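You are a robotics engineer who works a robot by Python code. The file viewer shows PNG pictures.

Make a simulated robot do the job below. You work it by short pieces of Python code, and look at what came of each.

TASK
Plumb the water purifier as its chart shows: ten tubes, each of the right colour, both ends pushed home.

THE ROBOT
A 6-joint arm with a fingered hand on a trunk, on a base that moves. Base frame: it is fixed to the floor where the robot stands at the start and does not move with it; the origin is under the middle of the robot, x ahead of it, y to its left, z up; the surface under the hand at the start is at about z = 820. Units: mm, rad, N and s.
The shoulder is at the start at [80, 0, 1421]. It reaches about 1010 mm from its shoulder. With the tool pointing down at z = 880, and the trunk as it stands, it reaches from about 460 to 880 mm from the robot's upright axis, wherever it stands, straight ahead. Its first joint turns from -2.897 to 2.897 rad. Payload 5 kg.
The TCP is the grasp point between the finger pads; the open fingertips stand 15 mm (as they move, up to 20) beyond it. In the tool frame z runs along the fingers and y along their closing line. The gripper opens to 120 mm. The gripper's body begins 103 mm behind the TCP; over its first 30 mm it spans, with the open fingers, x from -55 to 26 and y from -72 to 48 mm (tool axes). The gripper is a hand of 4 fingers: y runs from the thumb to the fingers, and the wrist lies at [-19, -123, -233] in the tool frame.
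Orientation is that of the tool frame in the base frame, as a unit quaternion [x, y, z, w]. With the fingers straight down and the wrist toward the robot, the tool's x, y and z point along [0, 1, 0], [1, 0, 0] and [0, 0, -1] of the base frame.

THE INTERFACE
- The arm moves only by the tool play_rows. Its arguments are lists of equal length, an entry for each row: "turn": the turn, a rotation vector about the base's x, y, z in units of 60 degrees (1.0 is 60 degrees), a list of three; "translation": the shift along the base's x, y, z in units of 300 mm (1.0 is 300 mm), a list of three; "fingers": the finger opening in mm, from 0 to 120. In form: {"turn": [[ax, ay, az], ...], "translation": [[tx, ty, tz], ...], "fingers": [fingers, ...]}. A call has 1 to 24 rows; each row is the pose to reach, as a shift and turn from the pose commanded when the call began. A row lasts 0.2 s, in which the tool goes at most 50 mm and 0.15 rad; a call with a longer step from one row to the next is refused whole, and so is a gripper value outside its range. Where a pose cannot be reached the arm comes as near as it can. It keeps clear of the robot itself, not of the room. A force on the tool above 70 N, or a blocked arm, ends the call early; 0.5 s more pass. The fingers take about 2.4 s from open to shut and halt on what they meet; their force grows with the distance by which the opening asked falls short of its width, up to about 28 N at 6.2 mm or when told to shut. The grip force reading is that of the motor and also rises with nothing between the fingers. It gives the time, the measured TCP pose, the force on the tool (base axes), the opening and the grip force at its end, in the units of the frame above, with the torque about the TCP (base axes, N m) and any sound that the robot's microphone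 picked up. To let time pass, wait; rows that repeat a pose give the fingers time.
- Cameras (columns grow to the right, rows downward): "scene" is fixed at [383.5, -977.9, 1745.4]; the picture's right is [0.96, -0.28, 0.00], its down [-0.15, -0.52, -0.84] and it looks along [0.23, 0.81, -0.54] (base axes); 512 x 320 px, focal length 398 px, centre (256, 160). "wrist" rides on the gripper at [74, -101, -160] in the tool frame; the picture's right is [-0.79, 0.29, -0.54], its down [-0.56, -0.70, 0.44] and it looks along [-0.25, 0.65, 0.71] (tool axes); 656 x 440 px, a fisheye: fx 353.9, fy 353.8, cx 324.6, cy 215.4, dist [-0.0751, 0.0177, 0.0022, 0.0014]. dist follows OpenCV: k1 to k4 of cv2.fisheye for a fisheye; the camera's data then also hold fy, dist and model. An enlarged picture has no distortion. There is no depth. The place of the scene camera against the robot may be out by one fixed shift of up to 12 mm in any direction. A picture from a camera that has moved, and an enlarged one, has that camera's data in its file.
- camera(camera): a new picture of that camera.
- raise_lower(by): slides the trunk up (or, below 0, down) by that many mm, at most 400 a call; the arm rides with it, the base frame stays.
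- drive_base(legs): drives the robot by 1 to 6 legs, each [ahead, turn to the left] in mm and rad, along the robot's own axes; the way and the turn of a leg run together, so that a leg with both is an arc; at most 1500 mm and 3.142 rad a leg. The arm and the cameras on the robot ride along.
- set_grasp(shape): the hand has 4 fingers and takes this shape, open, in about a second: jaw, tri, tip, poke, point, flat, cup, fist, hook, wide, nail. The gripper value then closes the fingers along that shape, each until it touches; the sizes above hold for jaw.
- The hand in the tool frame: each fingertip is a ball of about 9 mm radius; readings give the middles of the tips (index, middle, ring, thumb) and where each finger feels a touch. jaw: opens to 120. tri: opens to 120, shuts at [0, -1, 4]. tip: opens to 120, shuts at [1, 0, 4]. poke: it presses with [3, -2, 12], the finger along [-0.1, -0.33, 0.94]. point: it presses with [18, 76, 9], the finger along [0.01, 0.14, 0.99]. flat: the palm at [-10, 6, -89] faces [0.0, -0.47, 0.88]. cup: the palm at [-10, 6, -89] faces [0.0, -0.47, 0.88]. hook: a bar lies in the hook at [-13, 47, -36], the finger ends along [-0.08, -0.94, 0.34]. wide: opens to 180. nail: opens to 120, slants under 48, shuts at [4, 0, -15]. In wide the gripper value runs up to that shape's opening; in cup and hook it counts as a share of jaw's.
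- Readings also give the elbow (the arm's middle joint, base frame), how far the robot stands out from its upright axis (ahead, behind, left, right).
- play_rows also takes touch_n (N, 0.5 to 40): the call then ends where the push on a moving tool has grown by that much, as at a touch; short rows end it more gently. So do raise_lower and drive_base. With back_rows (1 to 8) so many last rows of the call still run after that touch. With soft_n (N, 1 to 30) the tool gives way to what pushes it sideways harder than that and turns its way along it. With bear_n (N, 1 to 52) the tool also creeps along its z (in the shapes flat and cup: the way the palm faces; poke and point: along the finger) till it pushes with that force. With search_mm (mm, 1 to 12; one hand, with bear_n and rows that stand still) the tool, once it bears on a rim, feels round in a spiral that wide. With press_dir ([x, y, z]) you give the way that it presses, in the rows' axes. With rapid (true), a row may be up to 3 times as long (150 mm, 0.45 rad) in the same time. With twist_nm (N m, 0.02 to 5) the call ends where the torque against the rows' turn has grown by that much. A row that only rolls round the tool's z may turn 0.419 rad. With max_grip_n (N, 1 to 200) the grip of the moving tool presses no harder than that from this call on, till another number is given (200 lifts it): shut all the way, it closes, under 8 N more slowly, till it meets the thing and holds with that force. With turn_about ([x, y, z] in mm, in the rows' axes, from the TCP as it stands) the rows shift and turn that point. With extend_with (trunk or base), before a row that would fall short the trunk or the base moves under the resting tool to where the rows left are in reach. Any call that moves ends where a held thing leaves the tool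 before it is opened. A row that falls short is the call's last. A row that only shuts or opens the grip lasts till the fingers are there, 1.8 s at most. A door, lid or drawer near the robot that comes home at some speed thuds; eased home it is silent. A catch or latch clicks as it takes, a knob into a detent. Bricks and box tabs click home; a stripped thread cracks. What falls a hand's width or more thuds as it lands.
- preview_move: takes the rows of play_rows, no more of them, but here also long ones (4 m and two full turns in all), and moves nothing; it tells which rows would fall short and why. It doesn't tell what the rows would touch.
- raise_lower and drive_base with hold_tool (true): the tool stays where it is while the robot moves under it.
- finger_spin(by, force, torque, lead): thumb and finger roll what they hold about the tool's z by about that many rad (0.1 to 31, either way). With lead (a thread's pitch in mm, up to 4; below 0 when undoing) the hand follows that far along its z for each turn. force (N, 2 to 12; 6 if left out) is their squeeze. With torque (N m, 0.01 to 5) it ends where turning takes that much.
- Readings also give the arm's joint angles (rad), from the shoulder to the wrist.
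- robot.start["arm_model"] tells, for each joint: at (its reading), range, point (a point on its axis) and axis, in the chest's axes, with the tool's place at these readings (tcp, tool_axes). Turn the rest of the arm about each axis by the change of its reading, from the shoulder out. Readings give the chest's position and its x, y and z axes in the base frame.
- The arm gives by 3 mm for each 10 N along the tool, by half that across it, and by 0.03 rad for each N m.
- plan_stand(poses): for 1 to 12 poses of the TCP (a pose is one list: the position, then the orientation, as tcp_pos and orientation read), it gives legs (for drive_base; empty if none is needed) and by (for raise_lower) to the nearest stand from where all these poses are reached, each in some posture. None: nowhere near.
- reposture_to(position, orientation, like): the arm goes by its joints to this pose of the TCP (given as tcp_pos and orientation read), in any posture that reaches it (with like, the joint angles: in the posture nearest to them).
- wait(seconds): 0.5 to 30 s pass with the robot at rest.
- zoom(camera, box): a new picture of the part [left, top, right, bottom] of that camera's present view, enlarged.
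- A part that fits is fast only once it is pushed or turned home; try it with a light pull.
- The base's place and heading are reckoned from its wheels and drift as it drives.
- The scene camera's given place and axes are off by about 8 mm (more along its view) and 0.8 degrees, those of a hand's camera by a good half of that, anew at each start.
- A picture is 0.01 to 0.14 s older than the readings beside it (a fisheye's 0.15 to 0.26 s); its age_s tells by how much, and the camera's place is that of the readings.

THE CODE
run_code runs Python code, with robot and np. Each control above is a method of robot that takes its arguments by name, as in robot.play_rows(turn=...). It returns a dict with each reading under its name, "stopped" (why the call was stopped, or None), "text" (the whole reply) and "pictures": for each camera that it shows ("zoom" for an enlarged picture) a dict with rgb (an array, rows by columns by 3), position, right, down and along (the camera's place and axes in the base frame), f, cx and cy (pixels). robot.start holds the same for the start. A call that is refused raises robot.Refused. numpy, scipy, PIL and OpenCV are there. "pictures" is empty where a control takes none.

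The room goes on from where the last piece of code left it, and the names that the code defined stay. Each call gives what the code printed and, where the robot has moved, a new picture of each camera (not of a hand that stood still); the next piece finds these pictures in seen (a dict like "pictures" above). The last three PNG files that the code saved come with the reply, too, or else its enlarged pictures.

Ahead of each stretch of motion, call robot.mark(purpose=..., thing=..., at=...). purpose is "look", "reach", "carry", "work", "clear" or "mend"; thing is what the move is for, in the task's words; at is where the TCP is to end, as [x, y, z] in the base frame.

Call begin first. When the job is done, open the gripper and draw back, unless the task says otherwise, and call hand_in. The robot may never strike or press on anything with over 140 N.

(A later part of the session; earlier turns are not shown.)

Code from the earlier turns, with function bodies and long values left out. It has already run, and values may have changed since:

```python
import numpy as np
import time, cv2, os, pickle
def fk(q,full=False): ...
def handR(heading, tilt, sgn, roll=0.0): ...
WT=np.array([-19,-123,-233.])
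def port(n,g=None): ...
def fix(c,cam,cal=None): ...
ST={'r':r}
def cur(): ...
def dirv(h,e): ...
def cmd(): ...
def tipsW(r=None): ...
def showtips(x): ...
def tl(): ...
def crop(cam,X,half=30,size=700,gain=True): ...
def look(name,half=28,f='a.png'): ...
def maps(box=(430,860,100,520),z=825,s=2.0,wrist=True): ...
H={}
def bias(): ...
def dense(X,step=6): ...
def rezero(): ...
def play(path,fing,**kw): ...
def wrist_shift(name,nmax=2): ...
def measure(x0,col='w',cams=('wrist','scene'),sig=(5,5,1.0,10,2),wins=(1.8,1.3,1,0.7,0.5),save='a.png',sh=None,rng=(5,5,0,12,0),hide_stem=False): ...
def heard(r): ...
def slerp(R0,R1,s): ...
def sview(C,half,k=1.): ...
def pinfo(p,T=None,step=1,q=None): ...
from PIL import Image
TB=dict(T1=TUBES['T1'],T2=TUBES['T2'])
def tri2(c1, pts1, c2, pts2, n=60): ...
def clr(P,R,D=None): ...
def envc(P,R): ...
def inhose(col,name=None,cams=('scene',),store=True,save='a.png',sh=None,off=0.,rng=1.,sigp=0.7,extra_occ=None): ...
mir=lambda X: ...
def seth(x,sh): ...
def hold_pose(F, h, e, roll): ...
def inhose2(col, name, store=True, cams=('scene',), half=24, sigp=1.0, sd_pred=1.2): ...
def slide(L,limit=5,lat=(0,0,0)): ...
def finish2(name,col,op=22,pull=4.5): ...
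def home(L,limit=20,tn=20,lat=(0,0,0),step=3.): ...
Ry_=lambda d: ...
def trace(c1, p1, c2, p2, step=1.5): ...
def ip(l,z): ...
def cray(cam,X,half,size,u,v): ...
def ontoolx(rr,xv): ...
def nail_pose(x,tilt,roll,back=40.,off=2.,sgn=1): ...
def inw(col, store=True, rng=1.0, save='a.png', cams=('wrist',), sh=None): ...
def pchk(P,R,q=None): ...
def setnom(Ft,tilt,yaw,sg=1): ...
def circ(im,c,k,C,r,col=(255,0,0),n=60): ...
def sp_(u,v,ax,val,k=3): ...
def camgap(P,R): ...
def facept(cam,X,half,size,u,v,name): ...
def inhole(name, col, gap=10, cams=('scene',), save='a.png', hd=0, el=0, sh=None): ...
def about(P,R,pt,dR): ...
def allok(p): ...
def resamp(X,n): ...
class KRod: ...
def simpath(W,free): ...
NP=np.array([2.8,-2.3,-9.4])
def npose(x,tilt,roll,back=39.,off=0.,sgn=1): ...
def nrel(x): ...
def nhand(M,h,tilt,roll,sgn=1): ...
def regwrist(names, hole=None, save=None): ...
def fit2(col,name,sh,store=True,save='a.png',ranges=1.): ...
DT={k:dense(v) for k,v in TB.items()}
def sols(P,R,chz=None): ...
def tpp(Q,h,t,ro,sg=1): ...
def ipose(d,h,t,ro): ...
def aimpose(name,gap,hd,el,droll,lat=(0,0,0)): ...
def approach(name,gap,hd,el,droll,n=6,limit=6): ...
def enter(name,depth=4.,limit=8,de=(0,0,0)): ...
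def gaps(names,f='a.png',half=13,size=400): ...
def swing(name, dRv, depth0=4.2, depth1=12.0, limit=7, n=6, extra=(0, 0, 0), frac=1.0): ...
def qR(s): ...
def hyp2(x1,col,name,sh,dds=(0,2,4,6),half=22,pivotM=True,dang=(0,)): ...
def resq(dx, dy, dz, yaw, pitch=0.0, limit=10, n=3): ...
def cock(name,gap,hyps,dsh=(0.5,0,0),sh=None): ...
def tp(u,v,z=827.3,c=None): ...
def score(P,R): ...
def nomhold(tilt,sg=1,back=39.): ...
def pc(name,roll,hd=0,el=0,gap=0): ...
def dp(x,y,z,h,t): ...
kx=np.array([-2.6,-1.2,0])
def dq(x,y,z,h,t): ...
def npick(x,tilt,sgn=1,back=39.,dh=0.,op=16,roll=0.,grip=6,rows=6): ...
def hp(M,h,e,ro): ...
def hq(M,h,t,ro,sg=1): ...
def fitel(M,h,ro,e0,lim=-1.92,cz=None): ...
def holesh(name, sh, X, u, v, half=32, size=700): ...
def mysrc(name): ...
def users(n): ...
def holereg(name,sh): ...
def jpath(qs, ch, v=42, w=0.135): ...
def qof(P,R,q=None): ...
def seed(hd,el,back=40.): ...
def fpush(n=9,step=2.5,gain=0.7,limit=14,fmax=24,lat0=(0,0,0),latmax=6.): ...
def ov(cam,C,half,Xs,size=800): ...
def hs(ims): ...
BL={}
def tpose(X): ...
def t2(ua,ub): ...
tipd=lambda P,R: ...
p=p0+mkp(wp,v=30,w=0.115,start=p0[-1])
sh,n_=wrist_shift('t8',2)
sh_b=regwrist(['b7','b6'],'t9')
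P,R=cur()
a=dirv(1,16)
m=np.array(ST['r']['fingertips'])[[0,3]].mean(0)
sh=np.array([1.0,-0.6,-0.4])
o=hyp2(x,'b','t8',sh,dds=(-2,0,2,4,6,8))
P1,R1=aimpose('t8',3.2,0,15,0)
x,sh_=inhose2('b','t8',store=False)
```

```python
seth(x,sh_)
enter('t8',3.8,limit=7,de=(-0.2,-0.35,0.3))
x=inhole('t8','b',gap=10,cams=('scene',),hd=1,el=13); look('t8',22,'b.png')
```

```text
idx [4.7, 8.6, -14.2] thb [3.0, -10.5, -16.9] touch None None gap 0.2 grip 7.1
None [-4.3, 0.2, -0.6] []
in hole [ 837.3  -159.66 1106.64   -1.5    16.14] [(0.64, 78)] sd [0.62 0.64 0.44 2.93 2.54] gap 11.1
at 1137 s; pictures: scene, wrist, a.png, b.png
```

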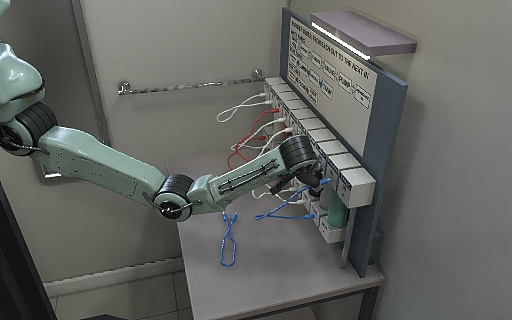

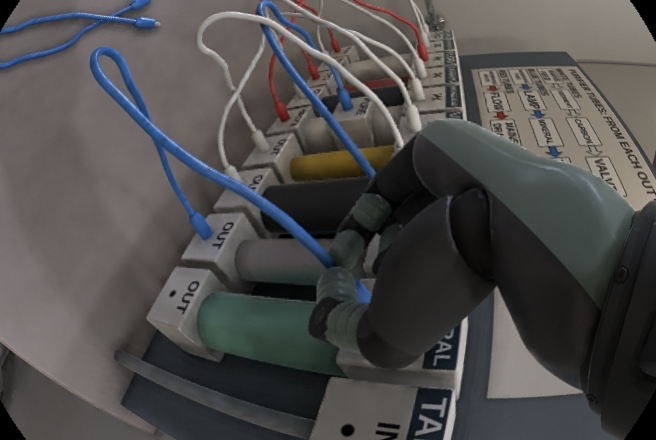

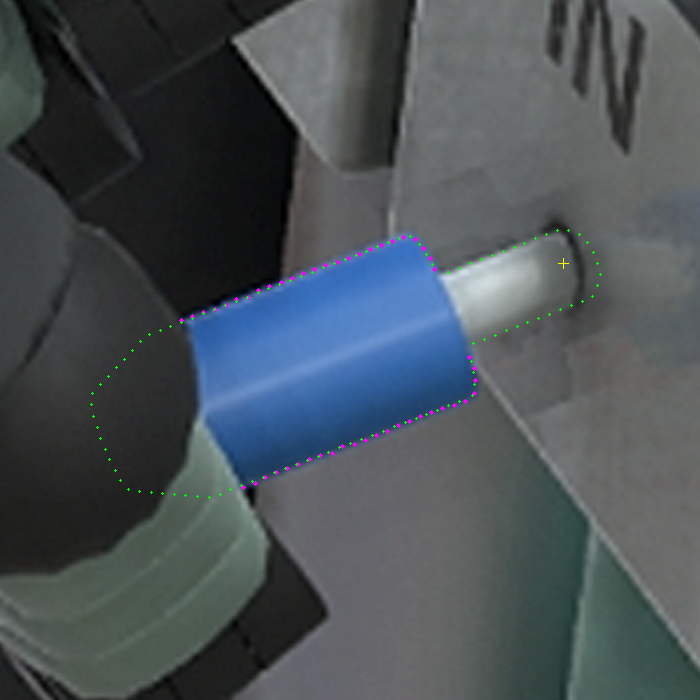

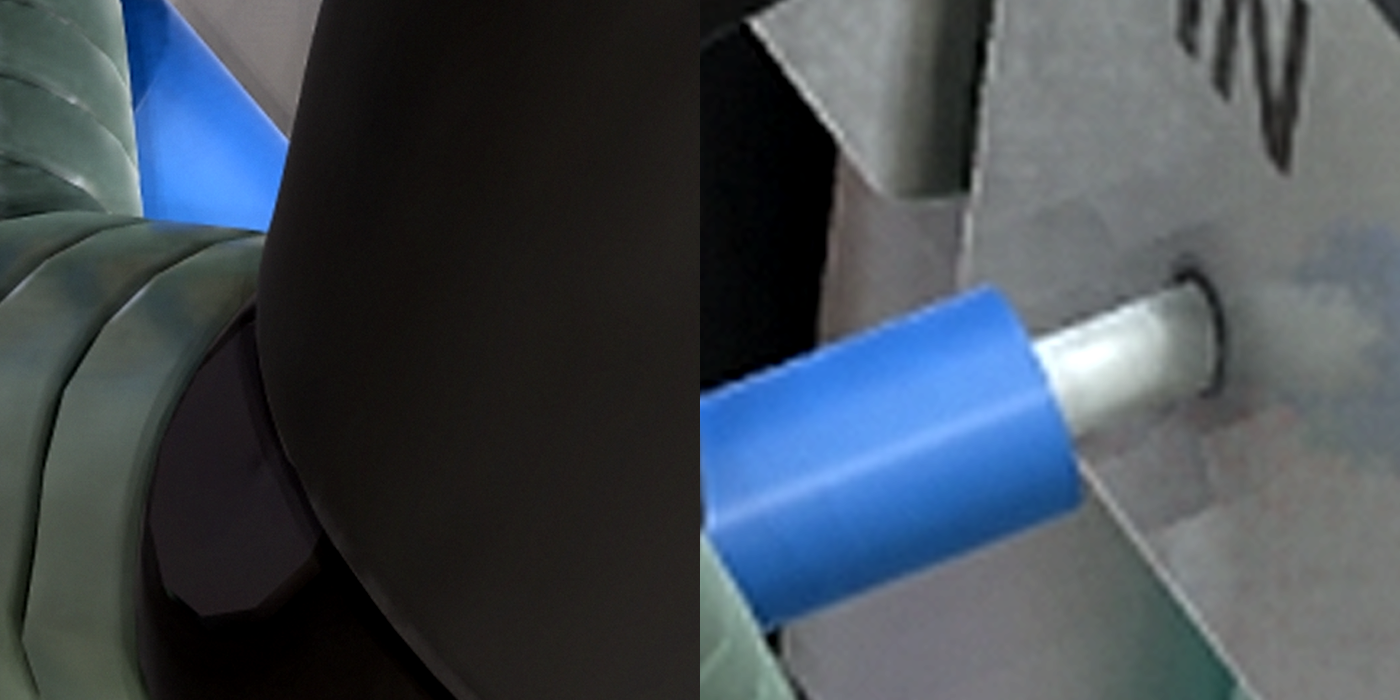

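```python
swing('t8',[0,-7,0],3.8,7.5,n=8,frac=0.88)
x=inhole('t8','b',gap=8,cams=('scene',),hd=0,el=1); P,R=cur(); print(np.degrees(np.arcsin(R[0,2])),envc(P,R),'pinch',P+R@NP-port('t8'))
```

```text
ok True cam [184.9, 186.2, 187.5, 188.7, 189.8, 190.8, 190.4, 190.4] shift [ 0.    0.87 11.85] 2.000790508528894
   idx [4.7, 8.6, -14.2] thb [3.0, -10.5, -16.9] touch None None gap 0.2 grip 7.3
None [-3.7, -0.2, -0.5] []
in hole [ 834.93 -164.11 1114.36   18.53  -16.52] [(0.82, 68)] sd [0.45 0.53 0.43 0.81 0.51] gap 13.5
41.94362376315357 19 pinch [-47.65  -0.45  -5.1 ]
at 1139 s; pictures: scene, wrist, a.png
```

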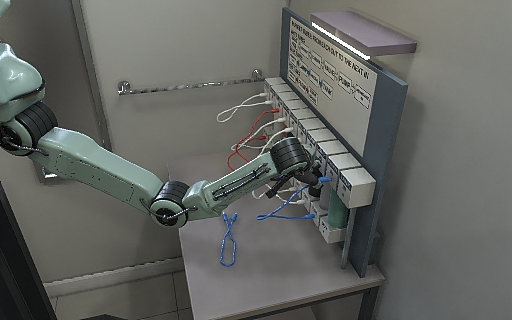

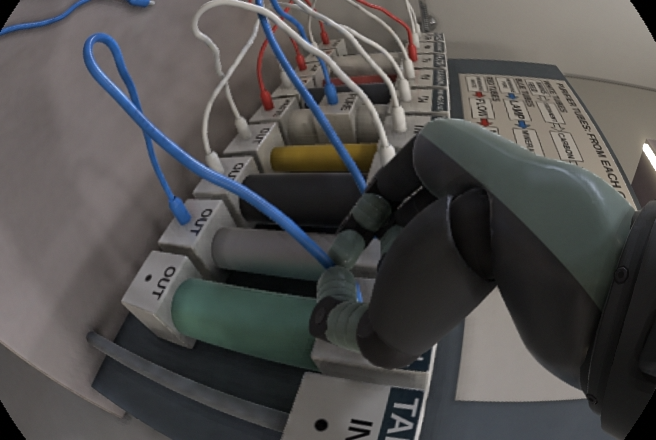

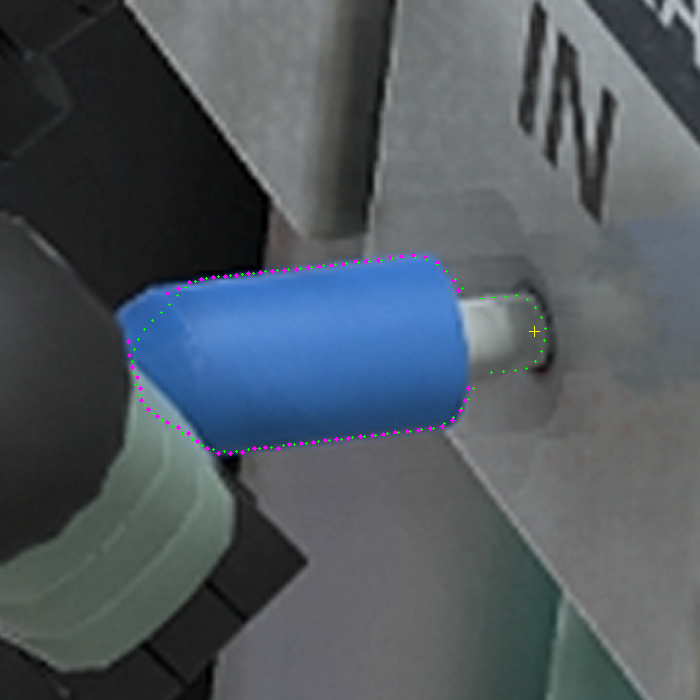

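```python
s=fpush(n=10,gain=0.6); print(s); tl(); P,R=cur(); print(envc(P,R),ST['r'].get('touch'))
look('t8',24,'b.png')
```

```text
0 [3.4 1.8 1.2] [-4.6 -0.2 -1.1] tips 18.3 [] 
  1 [2.5 1.2 0. ] [-6.7 -0.2 -0.6] tips 18.3 [] 
  2 [5.4 0.6 0.2] [-8.3 -0.6 -0.3] tips 18.3 [] 
  3 [7.3 1.4 0.2] [-10.7  -0.9  -0.8] tips 19.0 [] 
  4 [11.7 -0.2  0.1] [-9.  -0.2 -1. ] tips 19.0 ['heard: snap'] 
  5 [10.7  1.1  1.3] [-11.3   0.9  -0.8] tips 18.4 [] 
  6 [11.1  1.4  0.8] [-18.1  -1.2  -1.3] tips 18.0 [] 
True
   idx [6.1, 7.5, -14.8] thb [4.2, -10.2, -17.6] touch None [0.3, -4.9, -7.0] gap 0.5 grip 14.5
8 [None, None, None, [0.3, -4.9, -7.0]]
at 1143 s; pictures: scene, wrist, b.png
```

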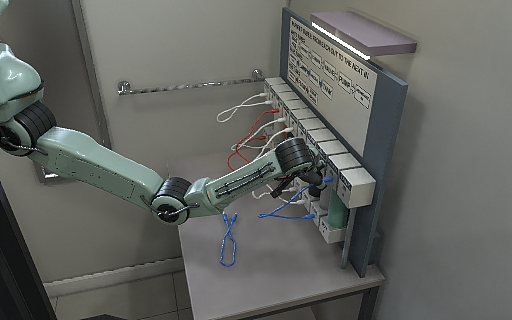

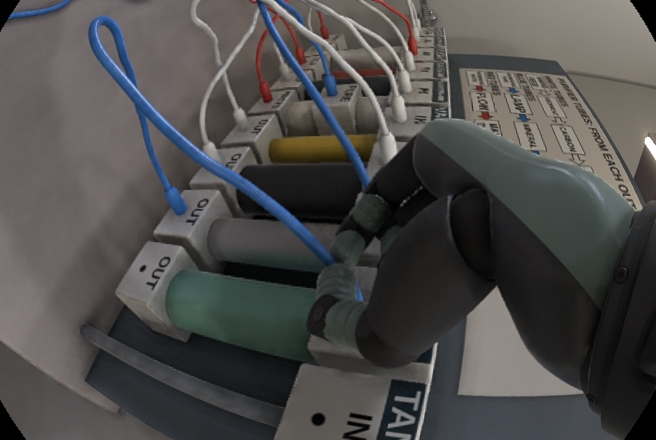

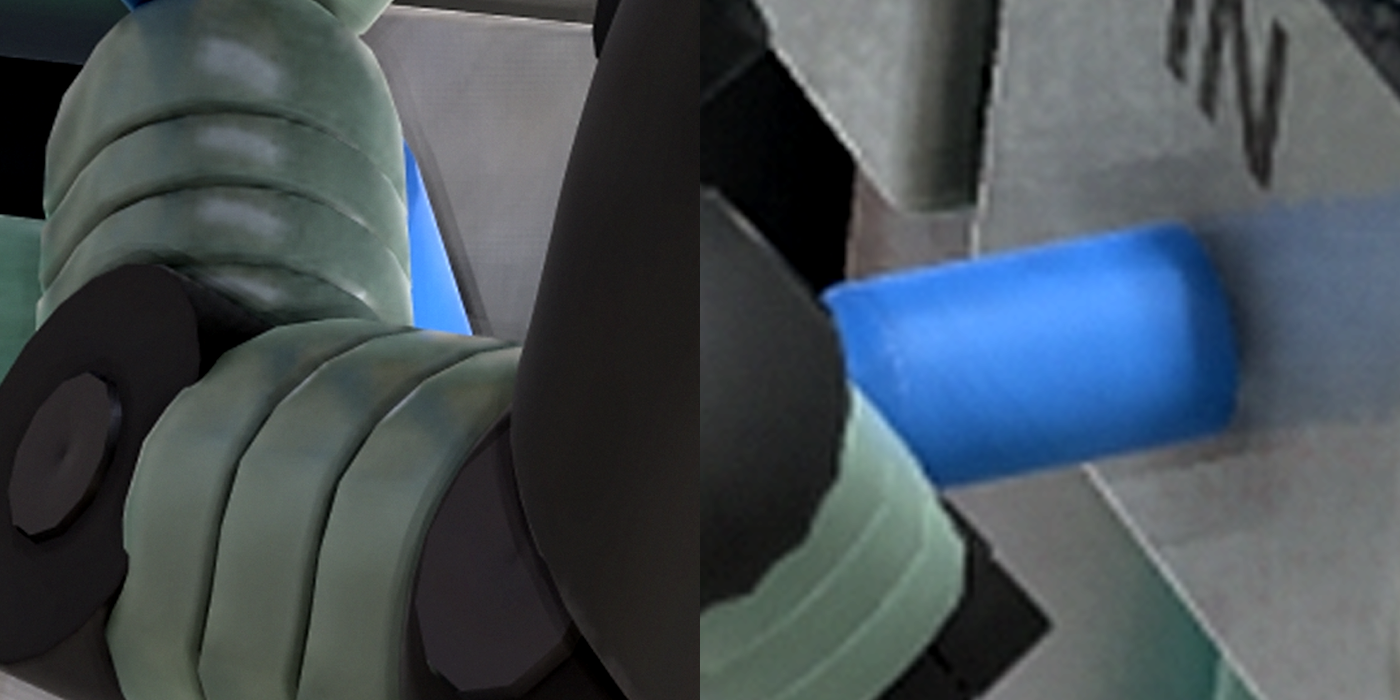

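```python
r=finish2('t8','b',op=22,pull=7.5)
x=inhole('t8','b',gap=0.5,cams=('scene',),hd=0,el=0,save=None)
a,ca,ka=ov('scene',(730,-130,980),190,[]); cb=fix(robot.camera(camera='wrist')['pictures']['wrist'],'wrist'); kb=800/656; b=cv2.resize(cb['rgb'],None,fx=kb,fy=kb,interpolation=cv2.INTER_CUBIC)
Image.fromarray(hs([a,b])).save('b.png')
maps((430,760,-220,220),825,1.9,wrist=False)
```

```text
pull [3.41, -1.52, 2.49] [-4.8 -1.1 -0.6]
   idx [3.4, 21.1, -14.7] thb [3.6, -21.7, -17.5] touch None None gap 24.2 grip 0.0
 F [-0.1, 0.5, 0.1]
in hole [ 847.25 -160.   1110.02    7.7    -3.96] [(0.87, 75)] sd [0.3  0.35 0.28 1.   0.8 ] gap 1.1
at 1145 s; pictures: scene, wrist, b.png, map.png
```

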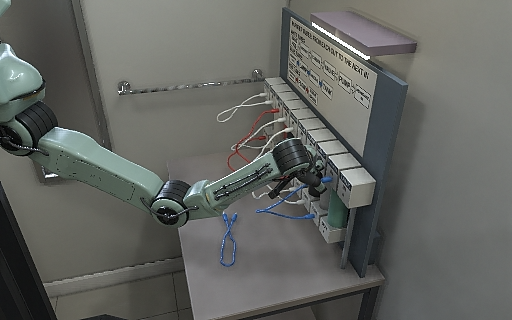

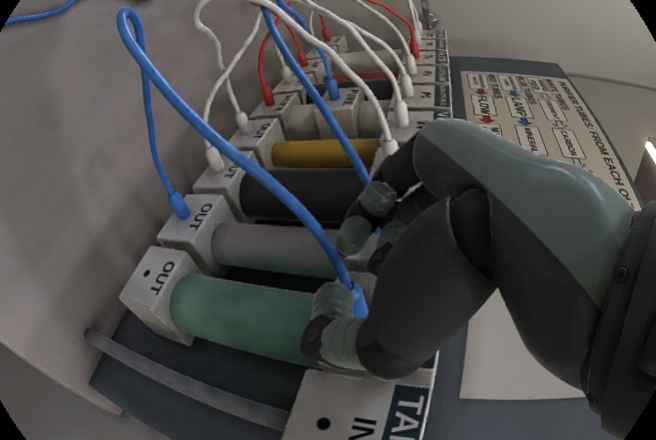

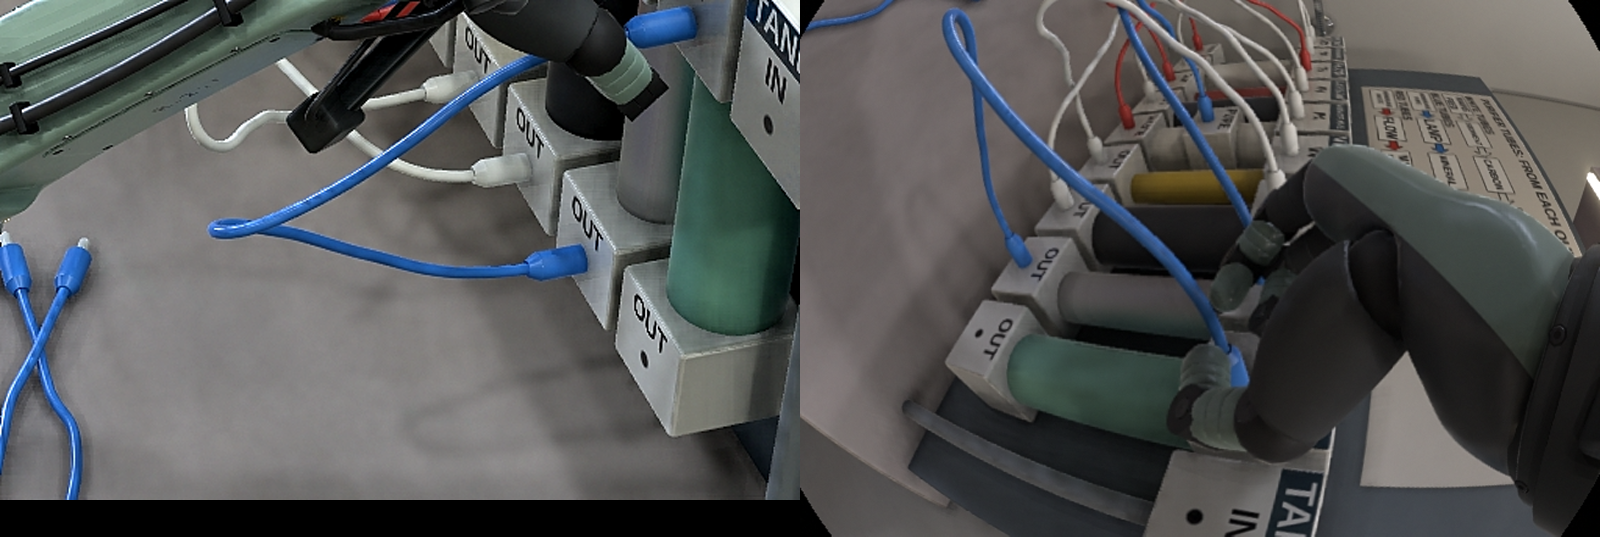

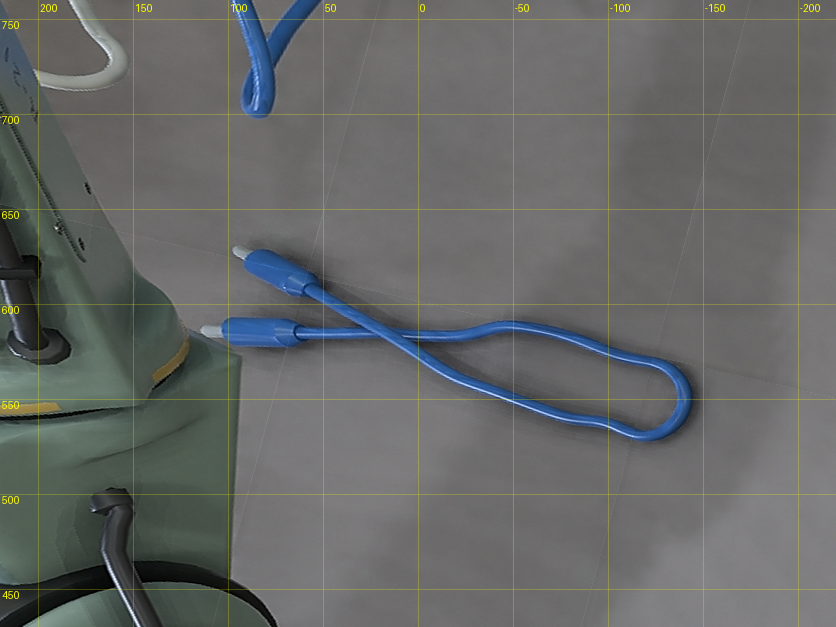

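```python
sp=np.array([(480,271),(430,269),(370,256),(310,238),(260,226),(222,222),(212,230),(235,232),(290,213),(350,181),(410,140),(470,97),(530,64)])/ka
wl=(np.array([(1008,237),(992,205),(984,160),(979,110),(972,50),(966,25),(957,12),(950,22)])-[800,0])/kb
wu=(np.array([(966,25),(957,12),(950,22),(955,45),(975,80),(1000,112),(1040,150),(1090,190),(1140,232),(1190,288),(1215,325)])-[800,0])/kb
Xa=tri2(ca,sp[:6],cb,wl); Xb=tri2(ca,sp[6:],cb,wu)
T7=np.vstack([[(847,-83,910),(817,-83,910)],Xa,Xb,[(817,-160,1110),(847,-160,1110)]]); TB['T7']=T7; DT['T7']=dense(T7); ALL=np.vstack(list(DT.values()))
for n,x0 in dict(Ff=(622,80,827.3,62,0),Fn=(586,95,827.3,89,0)).items():
    BL[n]=measure(np.array(x0,float),'b',cams=('scene',),save=None,rng=(8,5,0,12,0))
for t in (15,22,30):
  for ro in (55,70,80):
    nomhold(t,1); P,R=hold_pose(port('b8'),0,0,ro); print(t,ro,'env',envc(P,R),'cam',camgap(P,R),clr(P,R)[-1:],[sols(P,R,cz)[:1] for cz in (1297,)],[round(np.linalg.norm(P+R@WT-[80,0,cz])) for cz in (1297,1240)])
```

```text
[307.2  173.44] [790.1 -87.9 919. ] 0.1
[275.2  172.16] [765.2 -83.4 922.3] 0.1
[236.8  163.84] [732.5 -84.7 938.9] 0.0
[198.4  152.32] [697.4 -95.1 966.5] 0.0
[166.4  144.64] [ 669.3 -103.8  987.1] 0.0
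[142.08 142.08] [ 643.3 -129.2 1015.5] 0.0
[135.68 147.2 ] [ 646.3 -102.8  988.8] 0.0
[150.4  148.48] [ 649.9 -128.  1007.2] 0.0
[185.6  136.32] [ 670.2 -145.2 1027.8] 0.1
[224.   115.84] [ 694.5 -154.8 1048.4] 0.1
[262.4  89.6] [ 723.1 -151.1 1062.9] 0.1
[300.8   62.08] [ 752.3 -146.3 1077.5] 0.0
[339.2   40.96] [ 780.6 -144.4 1088.9] 0.0
plug [621.65  79.95 827.33  61.     0.65] [(0.95, 86)] sd [0.24 1.09 0.95 0.21 0.42]
plug [585.07  93.08 827.46  90.51   7.46] [(0.97, 90)] sd [0.2  1.11 0.95 0.19 0.44]
15 55 env -13 cam -11.9 [45] [[[0.38, 0.98, 0.78, 0.35, -1.67, 1.43, 62]]] [721, 710]
15 70 env 8 cam 9.2 [63] [[[0.45, 1.16, 0.3, 0.59, -1.52, 1.29, 69]]] [751, 737]
15 80 env 27 cam 43.3 [65] [[]] [772, 757]
22 55 env 8 cam 9.4 [35] [[[0.39, 0.87, 0.98, 0.36, -1.65, 1.53, 87]]] [697, 685]
22 70 env 19 cam 20.4 [63] [[[0.45, 0.95, 0.74, 0.61, -1.61, 1.49, 91]]] [726, 712]
22 80 env 27 cam 50.0 [65] [[[0.49, 1.05, 0.43, 0.76, -1.54, 1.39, 102]]] [747, 731]
30 55 env 28 cam 33.9 [23] [[[0.38, 0.77, 1.15, 0.36, -1.61, 1.65, 114]]] [671, 657]
30 70 env 28 cam 40.5 [57] [[[0.45, 0.82, 0.97, 0.61, -1.59, 1.64, 115]]] [698, 683]
30 80 env 28 cam 62.9 [64] [[[0.49, 0.87, 0.81, 0.77, -1.56, 1.6, 122]]] [718, 702]
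at 1145 s; pictures: 2936_zoom.png, 2937_zoom.png
```

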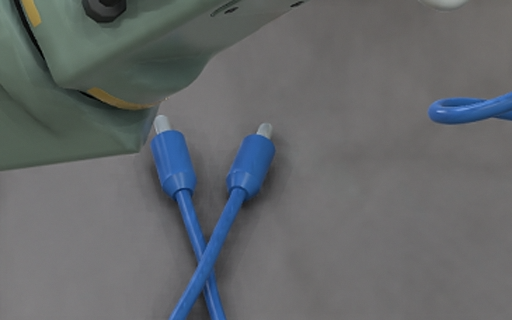

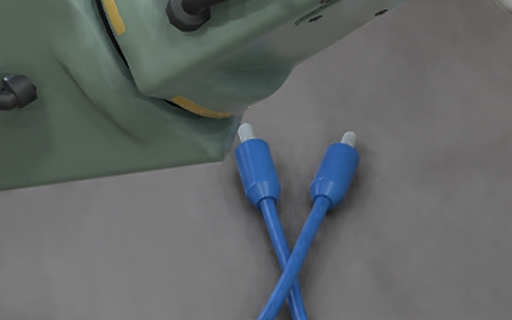

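```python
P0,R0=cmd(); ch=np.array(ST['r']['chest position'])
p1=[(P0-R0[:,2]*10+[0,0,6],R0),(P0-R0[:,2]*32+[0,0,22],R0)]
R2=handR(64,27,1,-2); th=np.array([0.9,-37.9,-9.8]); M=np.array([599.,74,0])
Pe=M+[0,0,872]-R2@th
qa=qof(*p1[-1]); qe=qof(Pe,R2,np.array([-0.13,0.26,0,1.85,-0.08,-1.5,0.59])); qd=qof(Pe+[-30,0,55],R2,qe)
def mid(f,P):
    q=qa*(1-f)+qd*f; return qof(np.array(P,float),fk(q)[1],q)
qs=[qa,mid(0.2,(690,-175,1150)),mid(0.5,(575,-120,1090)),mid(0.8,(565,0,990)),qd,qe]
p=p1+jpath(qs,ch); print(len(p),allok(p)); pinfo(p,{k:TB[k] for k in ('T4','T5','T6','T7')},2)
```

```text
Traceback (most recent call last):
  File "code655", line 8, in <module>
    qs=[qa,mid(0.2,(690,-175,1150)),mid(0.5,(575,-120,1090)),mid(0.8,(565,0,990)),qd,qe]
           ~~~^^^^^^^^^^^^^^^^^^^^^
  File "code655", line 7, in mid
    q=qa*(1-f)+qd*f; return qof(np.array(P,float),fk(q)[1],q)
                            ~~~^^^^^^^^^^^^^^^^^^^^^^^^^^^^^^
  File "code569", line 10, in qof
    q,ok=ik(P,R,np.array(ST['r']['joint angles']) if q is None else np.array(q),np.array(ST['r']['chest position']),it=300); assert ok; return q
                                                                                                                                    ^^
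AssertionError
at 1145 s; pictures: none, as the robot has not moved
```

```python
from scipy.optimize import least_squares
def mid(f,P,qa_=None,qb_=None):
    q=(qa if qa_ is None else qa_)*(1-f)+(qd if qb_ is None else qb_)*f
    def mk(v): q_=q.copy(); q_[[0,1,3]]=v; return q_
    s=least_squares(lambda v:fk(mk(v))[0]+ch-np.array(P,float),q[[0,1,3]]); return mk(s.x)
qs=[qa,mid(0.15,(700,-170,1150)),mid(0.45,(575,-120,1100)),mid(0.8,(565,0,990)),qd,qe]
p=p1+jpath(qs,ch); print(len(p),allok(p)); pinfo(p,{k:TB[k] for k in ('T4','T5','T6','T7')},2)
```

```text
22 True
0  [ 809. -156. 1111.] [ 0.44  1.    1.26  0.91 -1.77 -1.83] arm 166 env 19 T7 6
2  [ 767. -170. 1153.] [ 0.48  0.93  1.56  0.9  -1.82 -1.67] arm 210 env 71 
4  [ 703. -171. 1151.] [ 0.51  0.73  1.96  0.81 -1.79 -1.42] arm 160 env 128 
6  [ 641. -149. 1139.] [ 0.5   0.56  2.27  0.7  -1.76 -1.14] arm 140 env 184 
8  [ 593. -128. 1124.] [ 0.48  0.42  2.47  0.6  -1.73 -0.87] arm 147 env 229 
10  [ 573. -119. 1093.] [ 0.47  0.32  2.52  0.52 -1.71 -0.64] arm 163 env 243 
12  [ 566.  -93. 1052.] [ 0.41  0.24  2.51  0.43 -1.68 -0.41] arm 181 env 223 
14  [ 561.  -47. 1012.] [ 0.3   0.15  2.5   0.33 -1.65 -0.14] arm 194 env 186 
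16  [565.   1. 990.] [ 0.16  0.11  2.47  0.21 -1.61  0.17] arm 195 env 167 
18  [586.  39. 967.] [ 0.05  0.12  2.38  0.1  -1.59  0.48] arm 184 env 149 
20  [614.  61. 899.] [-0.02  0.12  2.18  0.04 -1.51  0.64] arm 155 env 81 T4 27
21  [635.  61. 864.] [-0.02  0.11  2.07  0.04 -1.37  0.63] arm 134 env 46 T4 21
at 1145 s; pictures: none, as the robot has not moved
```

```python
robot.mark(purpose='reach',thing='last blue tube end',at=Pe.round().tolist())
r=play(p[:4],22); print(r['stopped'],r['wrist_force'])
r=play(p[4:]+p[-1:],56); print(r['stopped'],r['wrist_force'],heard(r)); tl(); print(tipsW())
for n in ('Ff','Fn'):
    x0=BL[n].copy(); x0[:3]+=kx
    BL[n+'w']=measure(x0,'b',cams=('wrist',),save=('a.png' if n=='Ff' else 'b.png'),sig=(5,5,1,10,4))
Image.fromarray(np.hstack([crop('scene',port(n)-[10,0,0],26,500) for n in ('t7','t8','b7')])).save('c.png')
```

```text
None [-1.0, -0.4, -0.3]
None [-0.4, 0.2, 0.1] []
   idx [1.8, 37.2, -8.8] thb [0.8, -38.3, -9.0] touch None None gap 56.2 grip 0.1
[[665.4   43.54 872.02]
 [597.06  75.57 869.58]]
plug [619.16  78.28 827.47  61.46   1.27] [(1.0, 38)] sd [0.44 0.14 0.95 0.84 1.62]
plug [582.61  88.04 827.99  89.44   5.63] [(0.62, 111)] sd [0.24 0.11 0.93 0.41 1.38]
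at 1151 s; pictures: scene, wrist, a.png, b.png, c.png
```

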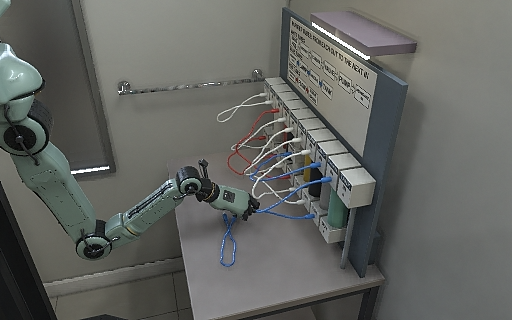

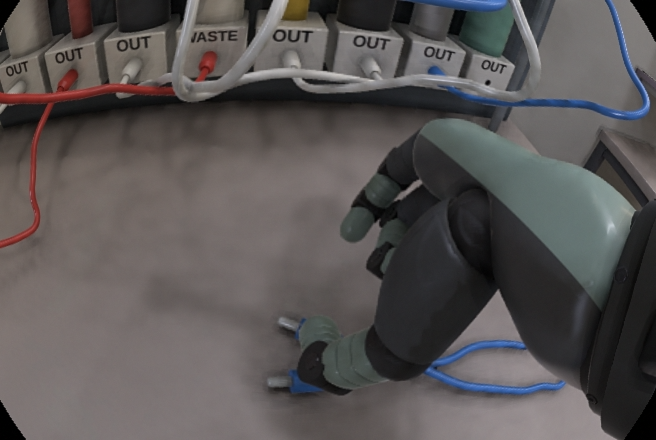

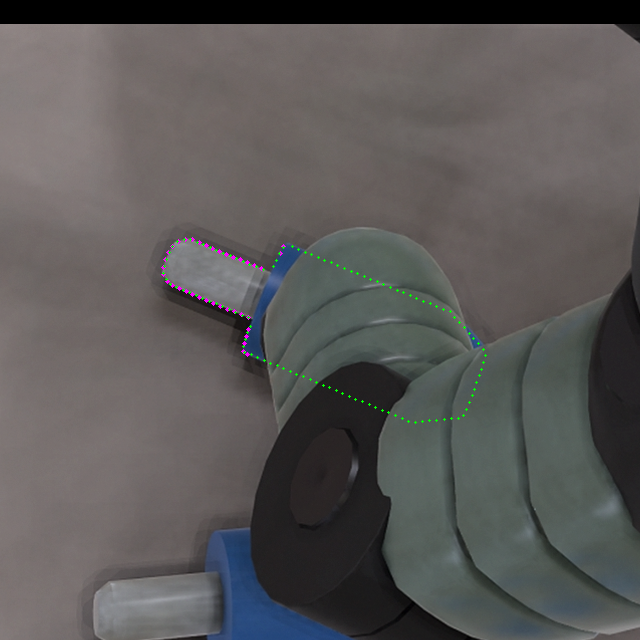

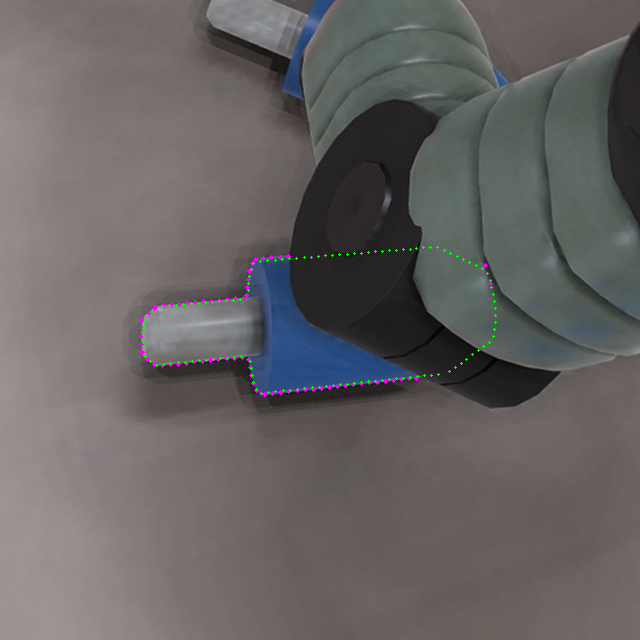

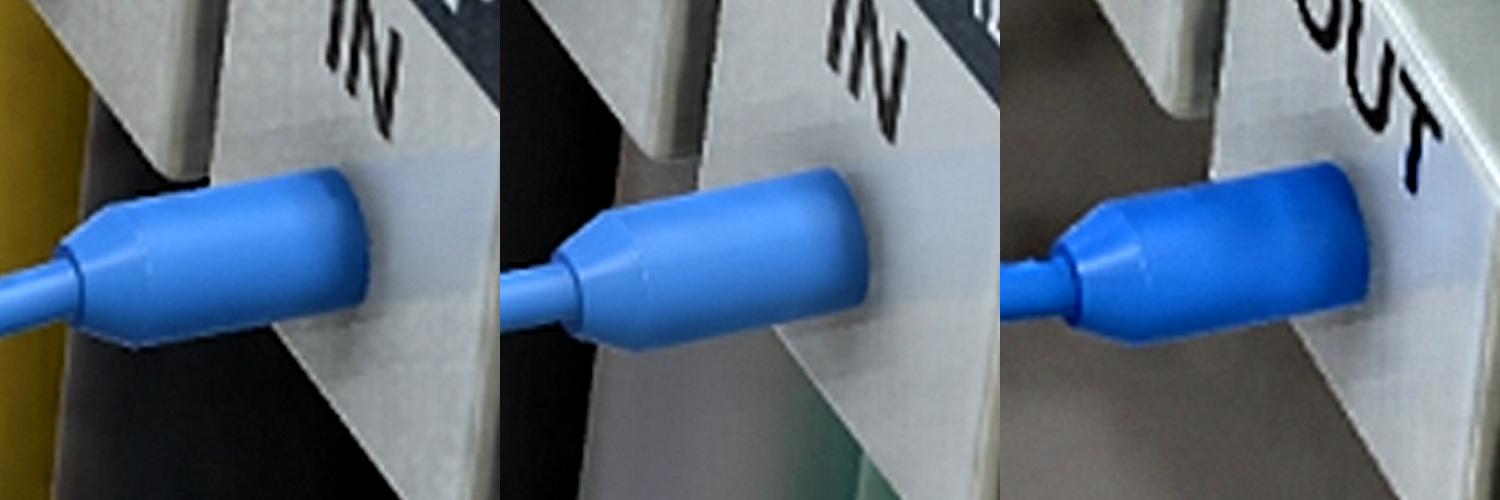

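```python
robot.mark(purpose='work',thing='part the last blue tube ends',at=[600,65,828])
th=np.array(ST['r']['fingertips'][3]); b=bias(); R2=cmd()[1]
tpose=lambda X:(np.array(X,float)-R2@th-b,R2)
p=[tpose(X) for X in [(600,76,856),(600,76,846),(598,76,839),(592,76,836),(582,77,835.5),(570,78,835.5),(562,78,835.5)]]; assert allok(p); print([min(clr(*a)) for a in p])
r=play(p,56,touch_n=5); print(r['stopped'],r['wrist_force'],tipsW(),r.get('touch'))
x=measure(BL['Ffw'],'b',cams=('wrist',),rng=(9,8,0,14,0))
Image.fromarray(crop('wrist',np.array([590,55,828.]),75,800)).save('b.png')
```

```text
[29, 35, 41, 47, 54, 62, 68]
stopped in row 6: the force on the tool changed by as much as was asked; the commanded pose now lies on the row's line, as far along as the tool got [0.4, -0.7, 3.7] [[658.72  44.56 840.09]
 [590.57  76.57 838.45]] [None, None, None, [-6.7, -50.5, -8.6]]
plug [608.68  83.19 827.04  69.92   3.98] [(0.95, 60)] sd [0.47 0.14 0.91 0.73 1.3 ]
at 1154 s; pictures: scene, wrist, a.png, b.png
```

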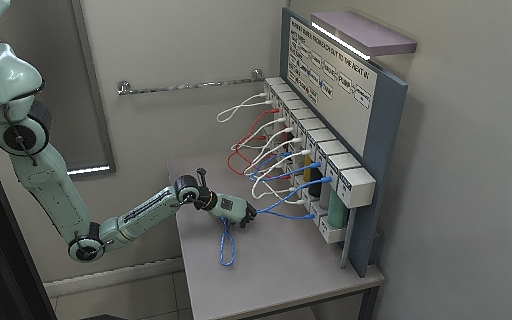

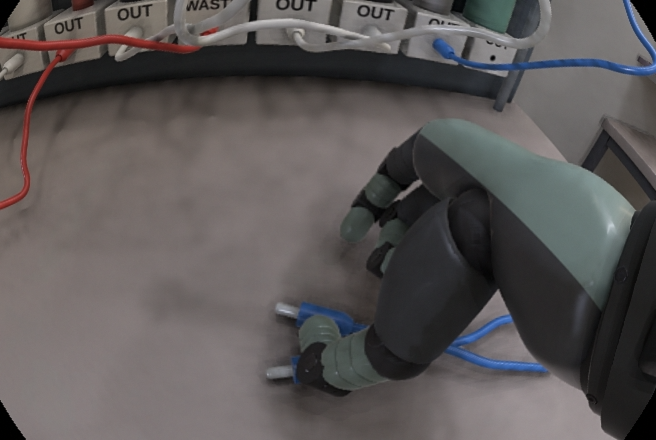

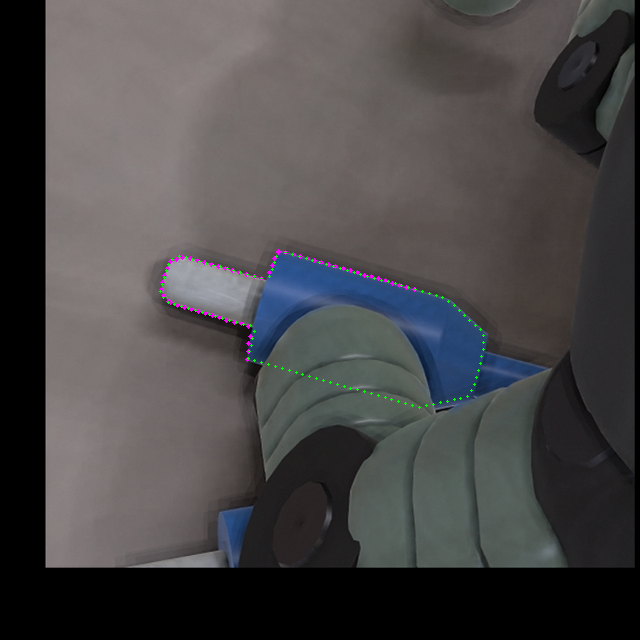

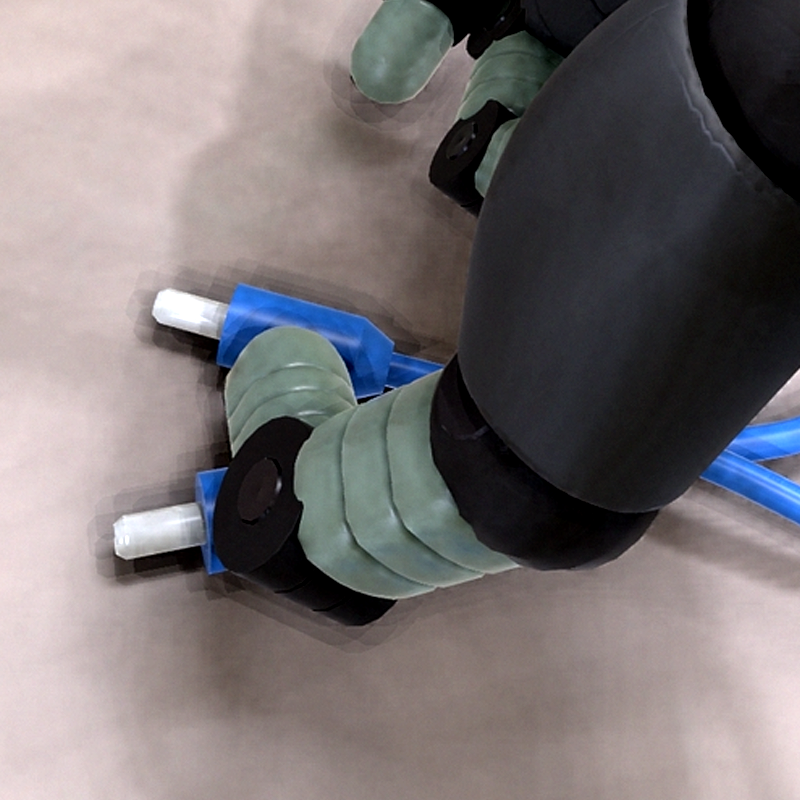

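```python
b=cur()[0]-cmd()[0]; print(b); R2=cmd()[1]
p=[tpose(X) for X in [(594,74.5,838.5),(601,69,836.5),(610,62,835.5),(620,55,835),(628,50,835)]]; print(allok(p),[clr(*a)[5:] for a in p])
xe=np.array([640,72,827.3,55,0]); P,R,_=npose(xe,27,0,41,0,1); print(clr(P,R)[5:],clr(P+[0,0,20],R)[5:])
```

```text
[-0.05  0.31  1.53]
True [[100, 86, 46, 87], [100, 82, 41, 82], [100, 77, 34, 75], [98, 71, 27, 67], [94, 66, 23, 59]]
[123, 112, 62, 86] [107, 108, 48, 75]
at 1154 s; pictures: none, as the robot has not moved
```

```python
b=np.array([0,0.3,0.5]); p=[tpose(X) for X in [(594,74.5,838.8),(601,69,836.5),(610,62,835.5),(620,55,835),(628,50,835),(628,50,835)]]
r=play(p,56); print(r['stopped'],r['wrist_force'],tipsW(),r.get('touch'))
Image.fromarray(crop('wrist',np.array([615,55,828.]),75,800)).save('b.png')
Image.fromarray(sview((600,0,830),150)).save('a.png')
```

```text
None [0.2, 0.3, 0.1] [[695.4   17.73 836.68]
 [627.33  49.89 834.88]] None
at 1155 s; pictures: scene, wrist, b.png, a.png
```

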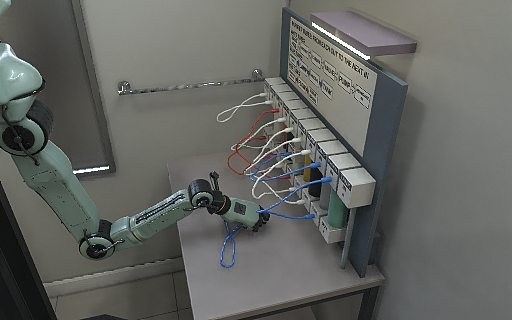

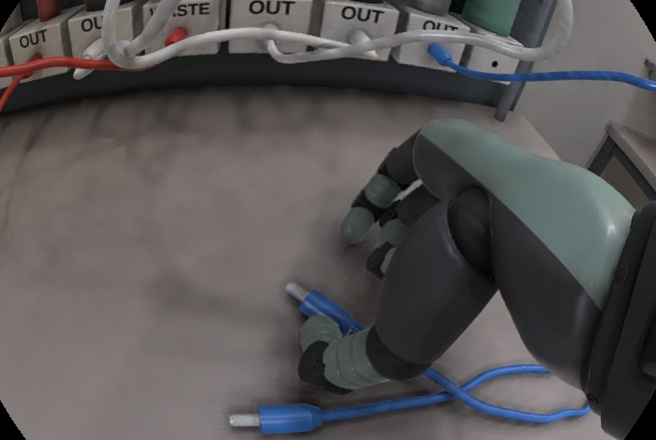

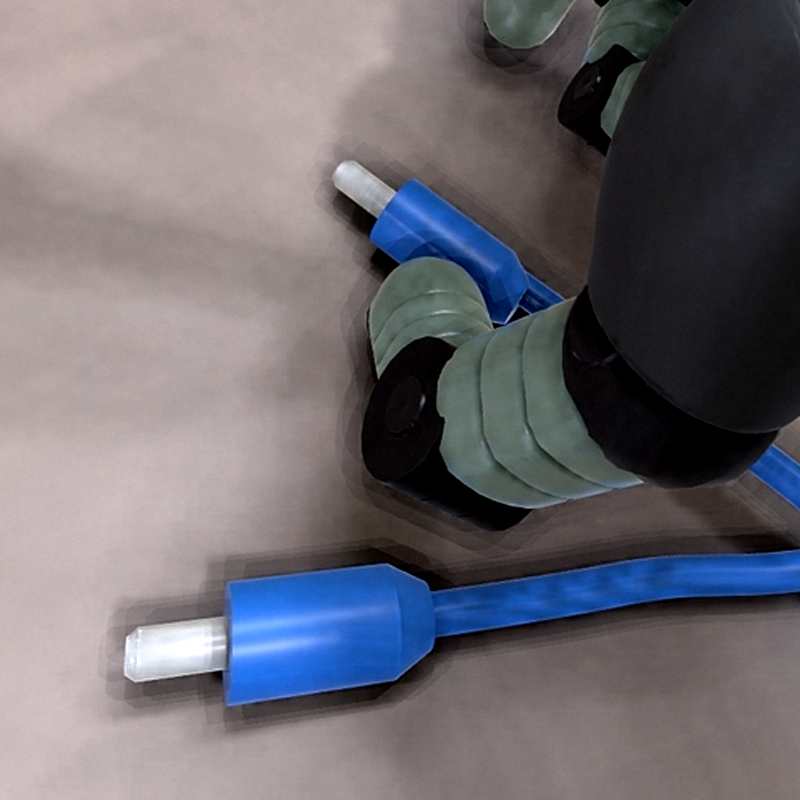

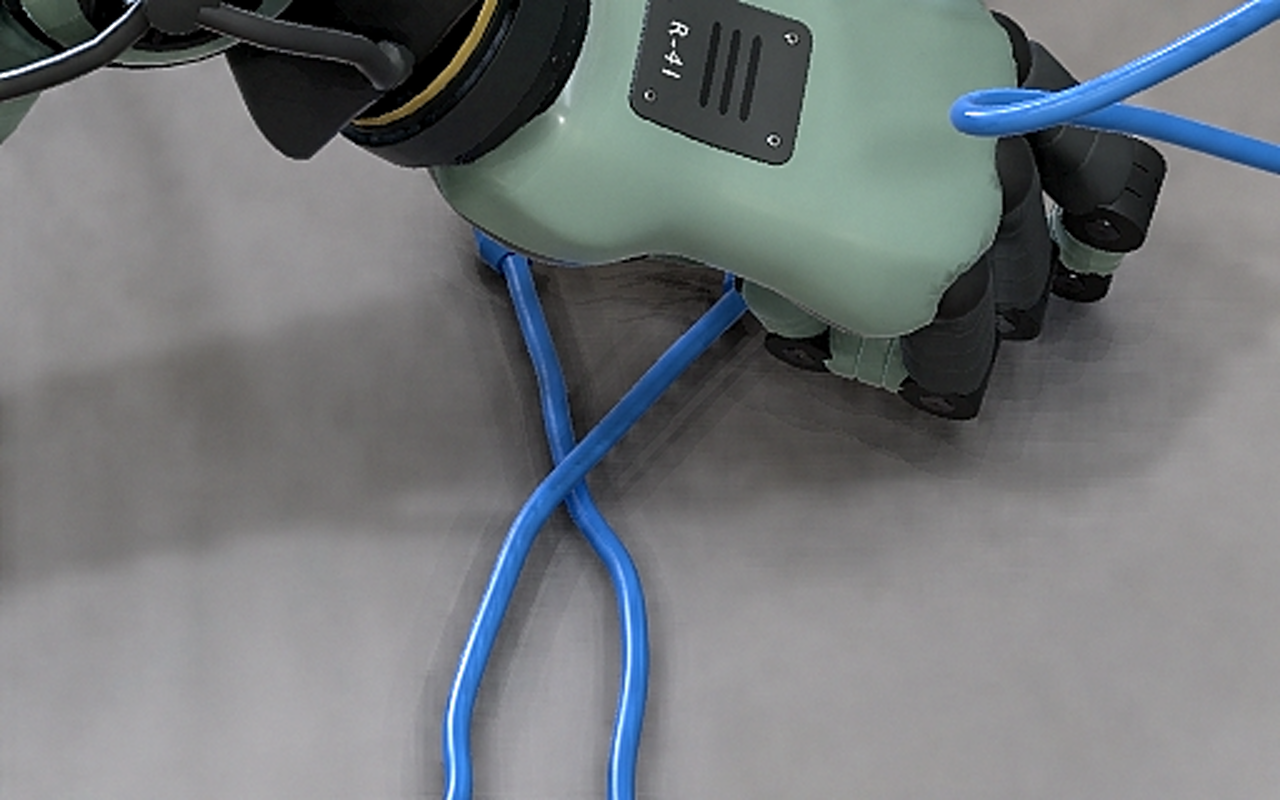

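```python
rezero()
x=measure(np.array([651,53,827.3,48,0.]),'b',cams=('wrist',),rng=(9,8,0,14,0),save=None); x[2]=827.3; x[4]=0
robot.mark(purpose='reach',thing='last blue tube end',at=[622,25,820])
P,R,_=npose(x,28,0,40,0,1); P=P-bias(); P0,R0=cmd(); 
p=[(P0+[-2,1,11],R0),((P0+P)/2+[0,0,17],slerp(R0,R,0.5)),(P+[0,0,21],R),(P+[0,0,20],R),(P+[0,0,19],R)]; assert allok(p); print([min(clr(*a)) for a in p])
r=play(p[:2],56); r=play(p[2:],15); tl(); print(r['wrist_force'])
x=measure(x,'b',cams=('wrist',),rng=(8,8,0,12,0)); print(H['sh']); showtips(x)
xn=measure(np.array([572,87,827.3,95,3.]),'b',cams=('wrist',),rng=(8,8,0,12,0),save=None,sig=(5,5,1,10,5))
Image.fromarray(crop('wrist',np.array([610,35,828.]),70,800)).save('b.png')
```

```text
plug [651.12  51.49 827.58  44.69  -0.16] [(1.0, 60)] sd [0.51 0.16 0.91 0.57 0.96]
[14, 30, 50, 51, 52]
Traceback (most recent call last):
  File "code661", line 6, in <module>
    r=play(p[:2],56); r=play(p[2:],15); tl(); print(r['wrist_force'])
  File "code105", line 4, in play
    r=_play(path,fing,**kw)
  File "code27", line 9, in play
    r=upd(robot.play_rows(**rows(seg,f[i:i+24],start=st),**kw))
          ~~~~~~~~~~~~~~~^^^^^^^^^^^^^^^^^^^^^^^^^^^^^^^^^^^^^
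Refused: row 2 steps farther than a row can; nothing moved
at 1155 s; pictures: scene, wrist, 2954_zoom.png
```

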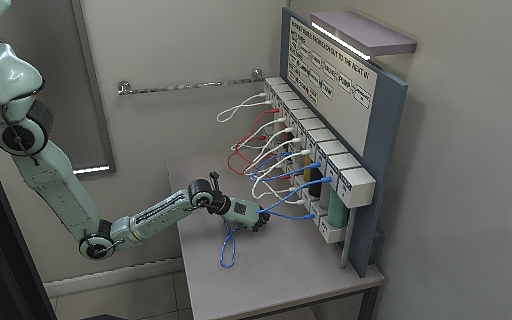

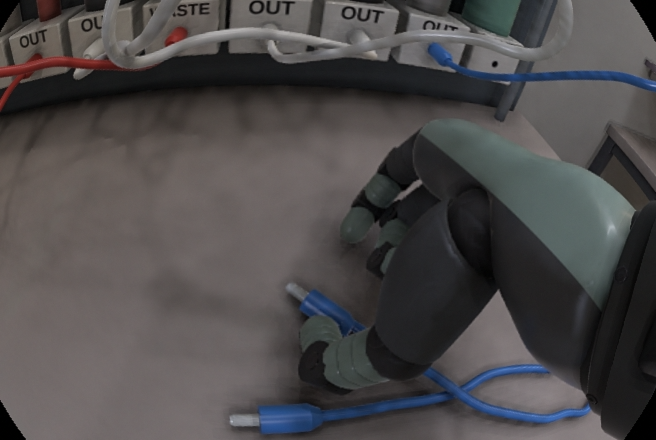

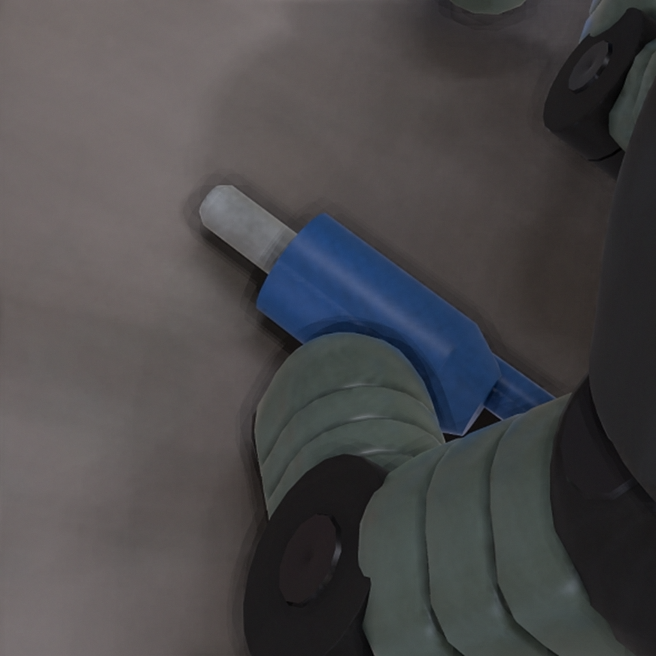

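```python
x_=x.copy(); x_[:2]+=[-3,2.5]; x_[3]=48
P,R,_=npose(x_,28,0,40,0,1); P=P-bias(); P0,R0=cmd()
p=[(P0+[-3,1,11],R0),(P0*0.6+P*0.4+[0,0,17],slerp(R0,R,0.35)),(P0*0.2+P*0.8+[0,0,20],slerp(R0,R,0.75)),(P+[0,0,21],R),(P+[0,0,20],R),(P+[0,0,19],R)]; assert allok(p)
r=play(p,[56,56,15,15,15,15]); tl(); print(r['wrist_force'])
x=measure(x_,'b',cams=('wrist',),rng=(8,10,0,12,0)); print(H['sh']); showtips(x)
xn=measure(np.array([572,87,827.3,95,3.]),'b',cams=('wrist',),rng=(8,8,0,12,0),save=None,sig=(5,5,1,10,5))
Image.fromarray(crop('wrist',np.array([610,35,828.]),70,800)).save('b.png')
```

```text
idx [5.0, 15.2, -15.5] thb [3.0, -23.1, -16.6] touch None None gap 20.7 grip 0.1
[1.0, -0.1, 0.1]
plug [642.78  60.77 827.55  51.62   1.02] [(0.98, 109)] sd [0.35 0.14 0.65 0.45 0.81]
[0. 0. 0.]
  tips (fwd,left,up) [-43.07 -23.33  26.9  -42.79  15.04  26.75] touch [None, None]
plug [581.    86.37 828.28  88.79   4.44] [(0.98, 114)] sd [0.18 0.11 0.76 0.41 1.65]
at 1157 s; pictures: scene, wrist, a.png, b.png
```

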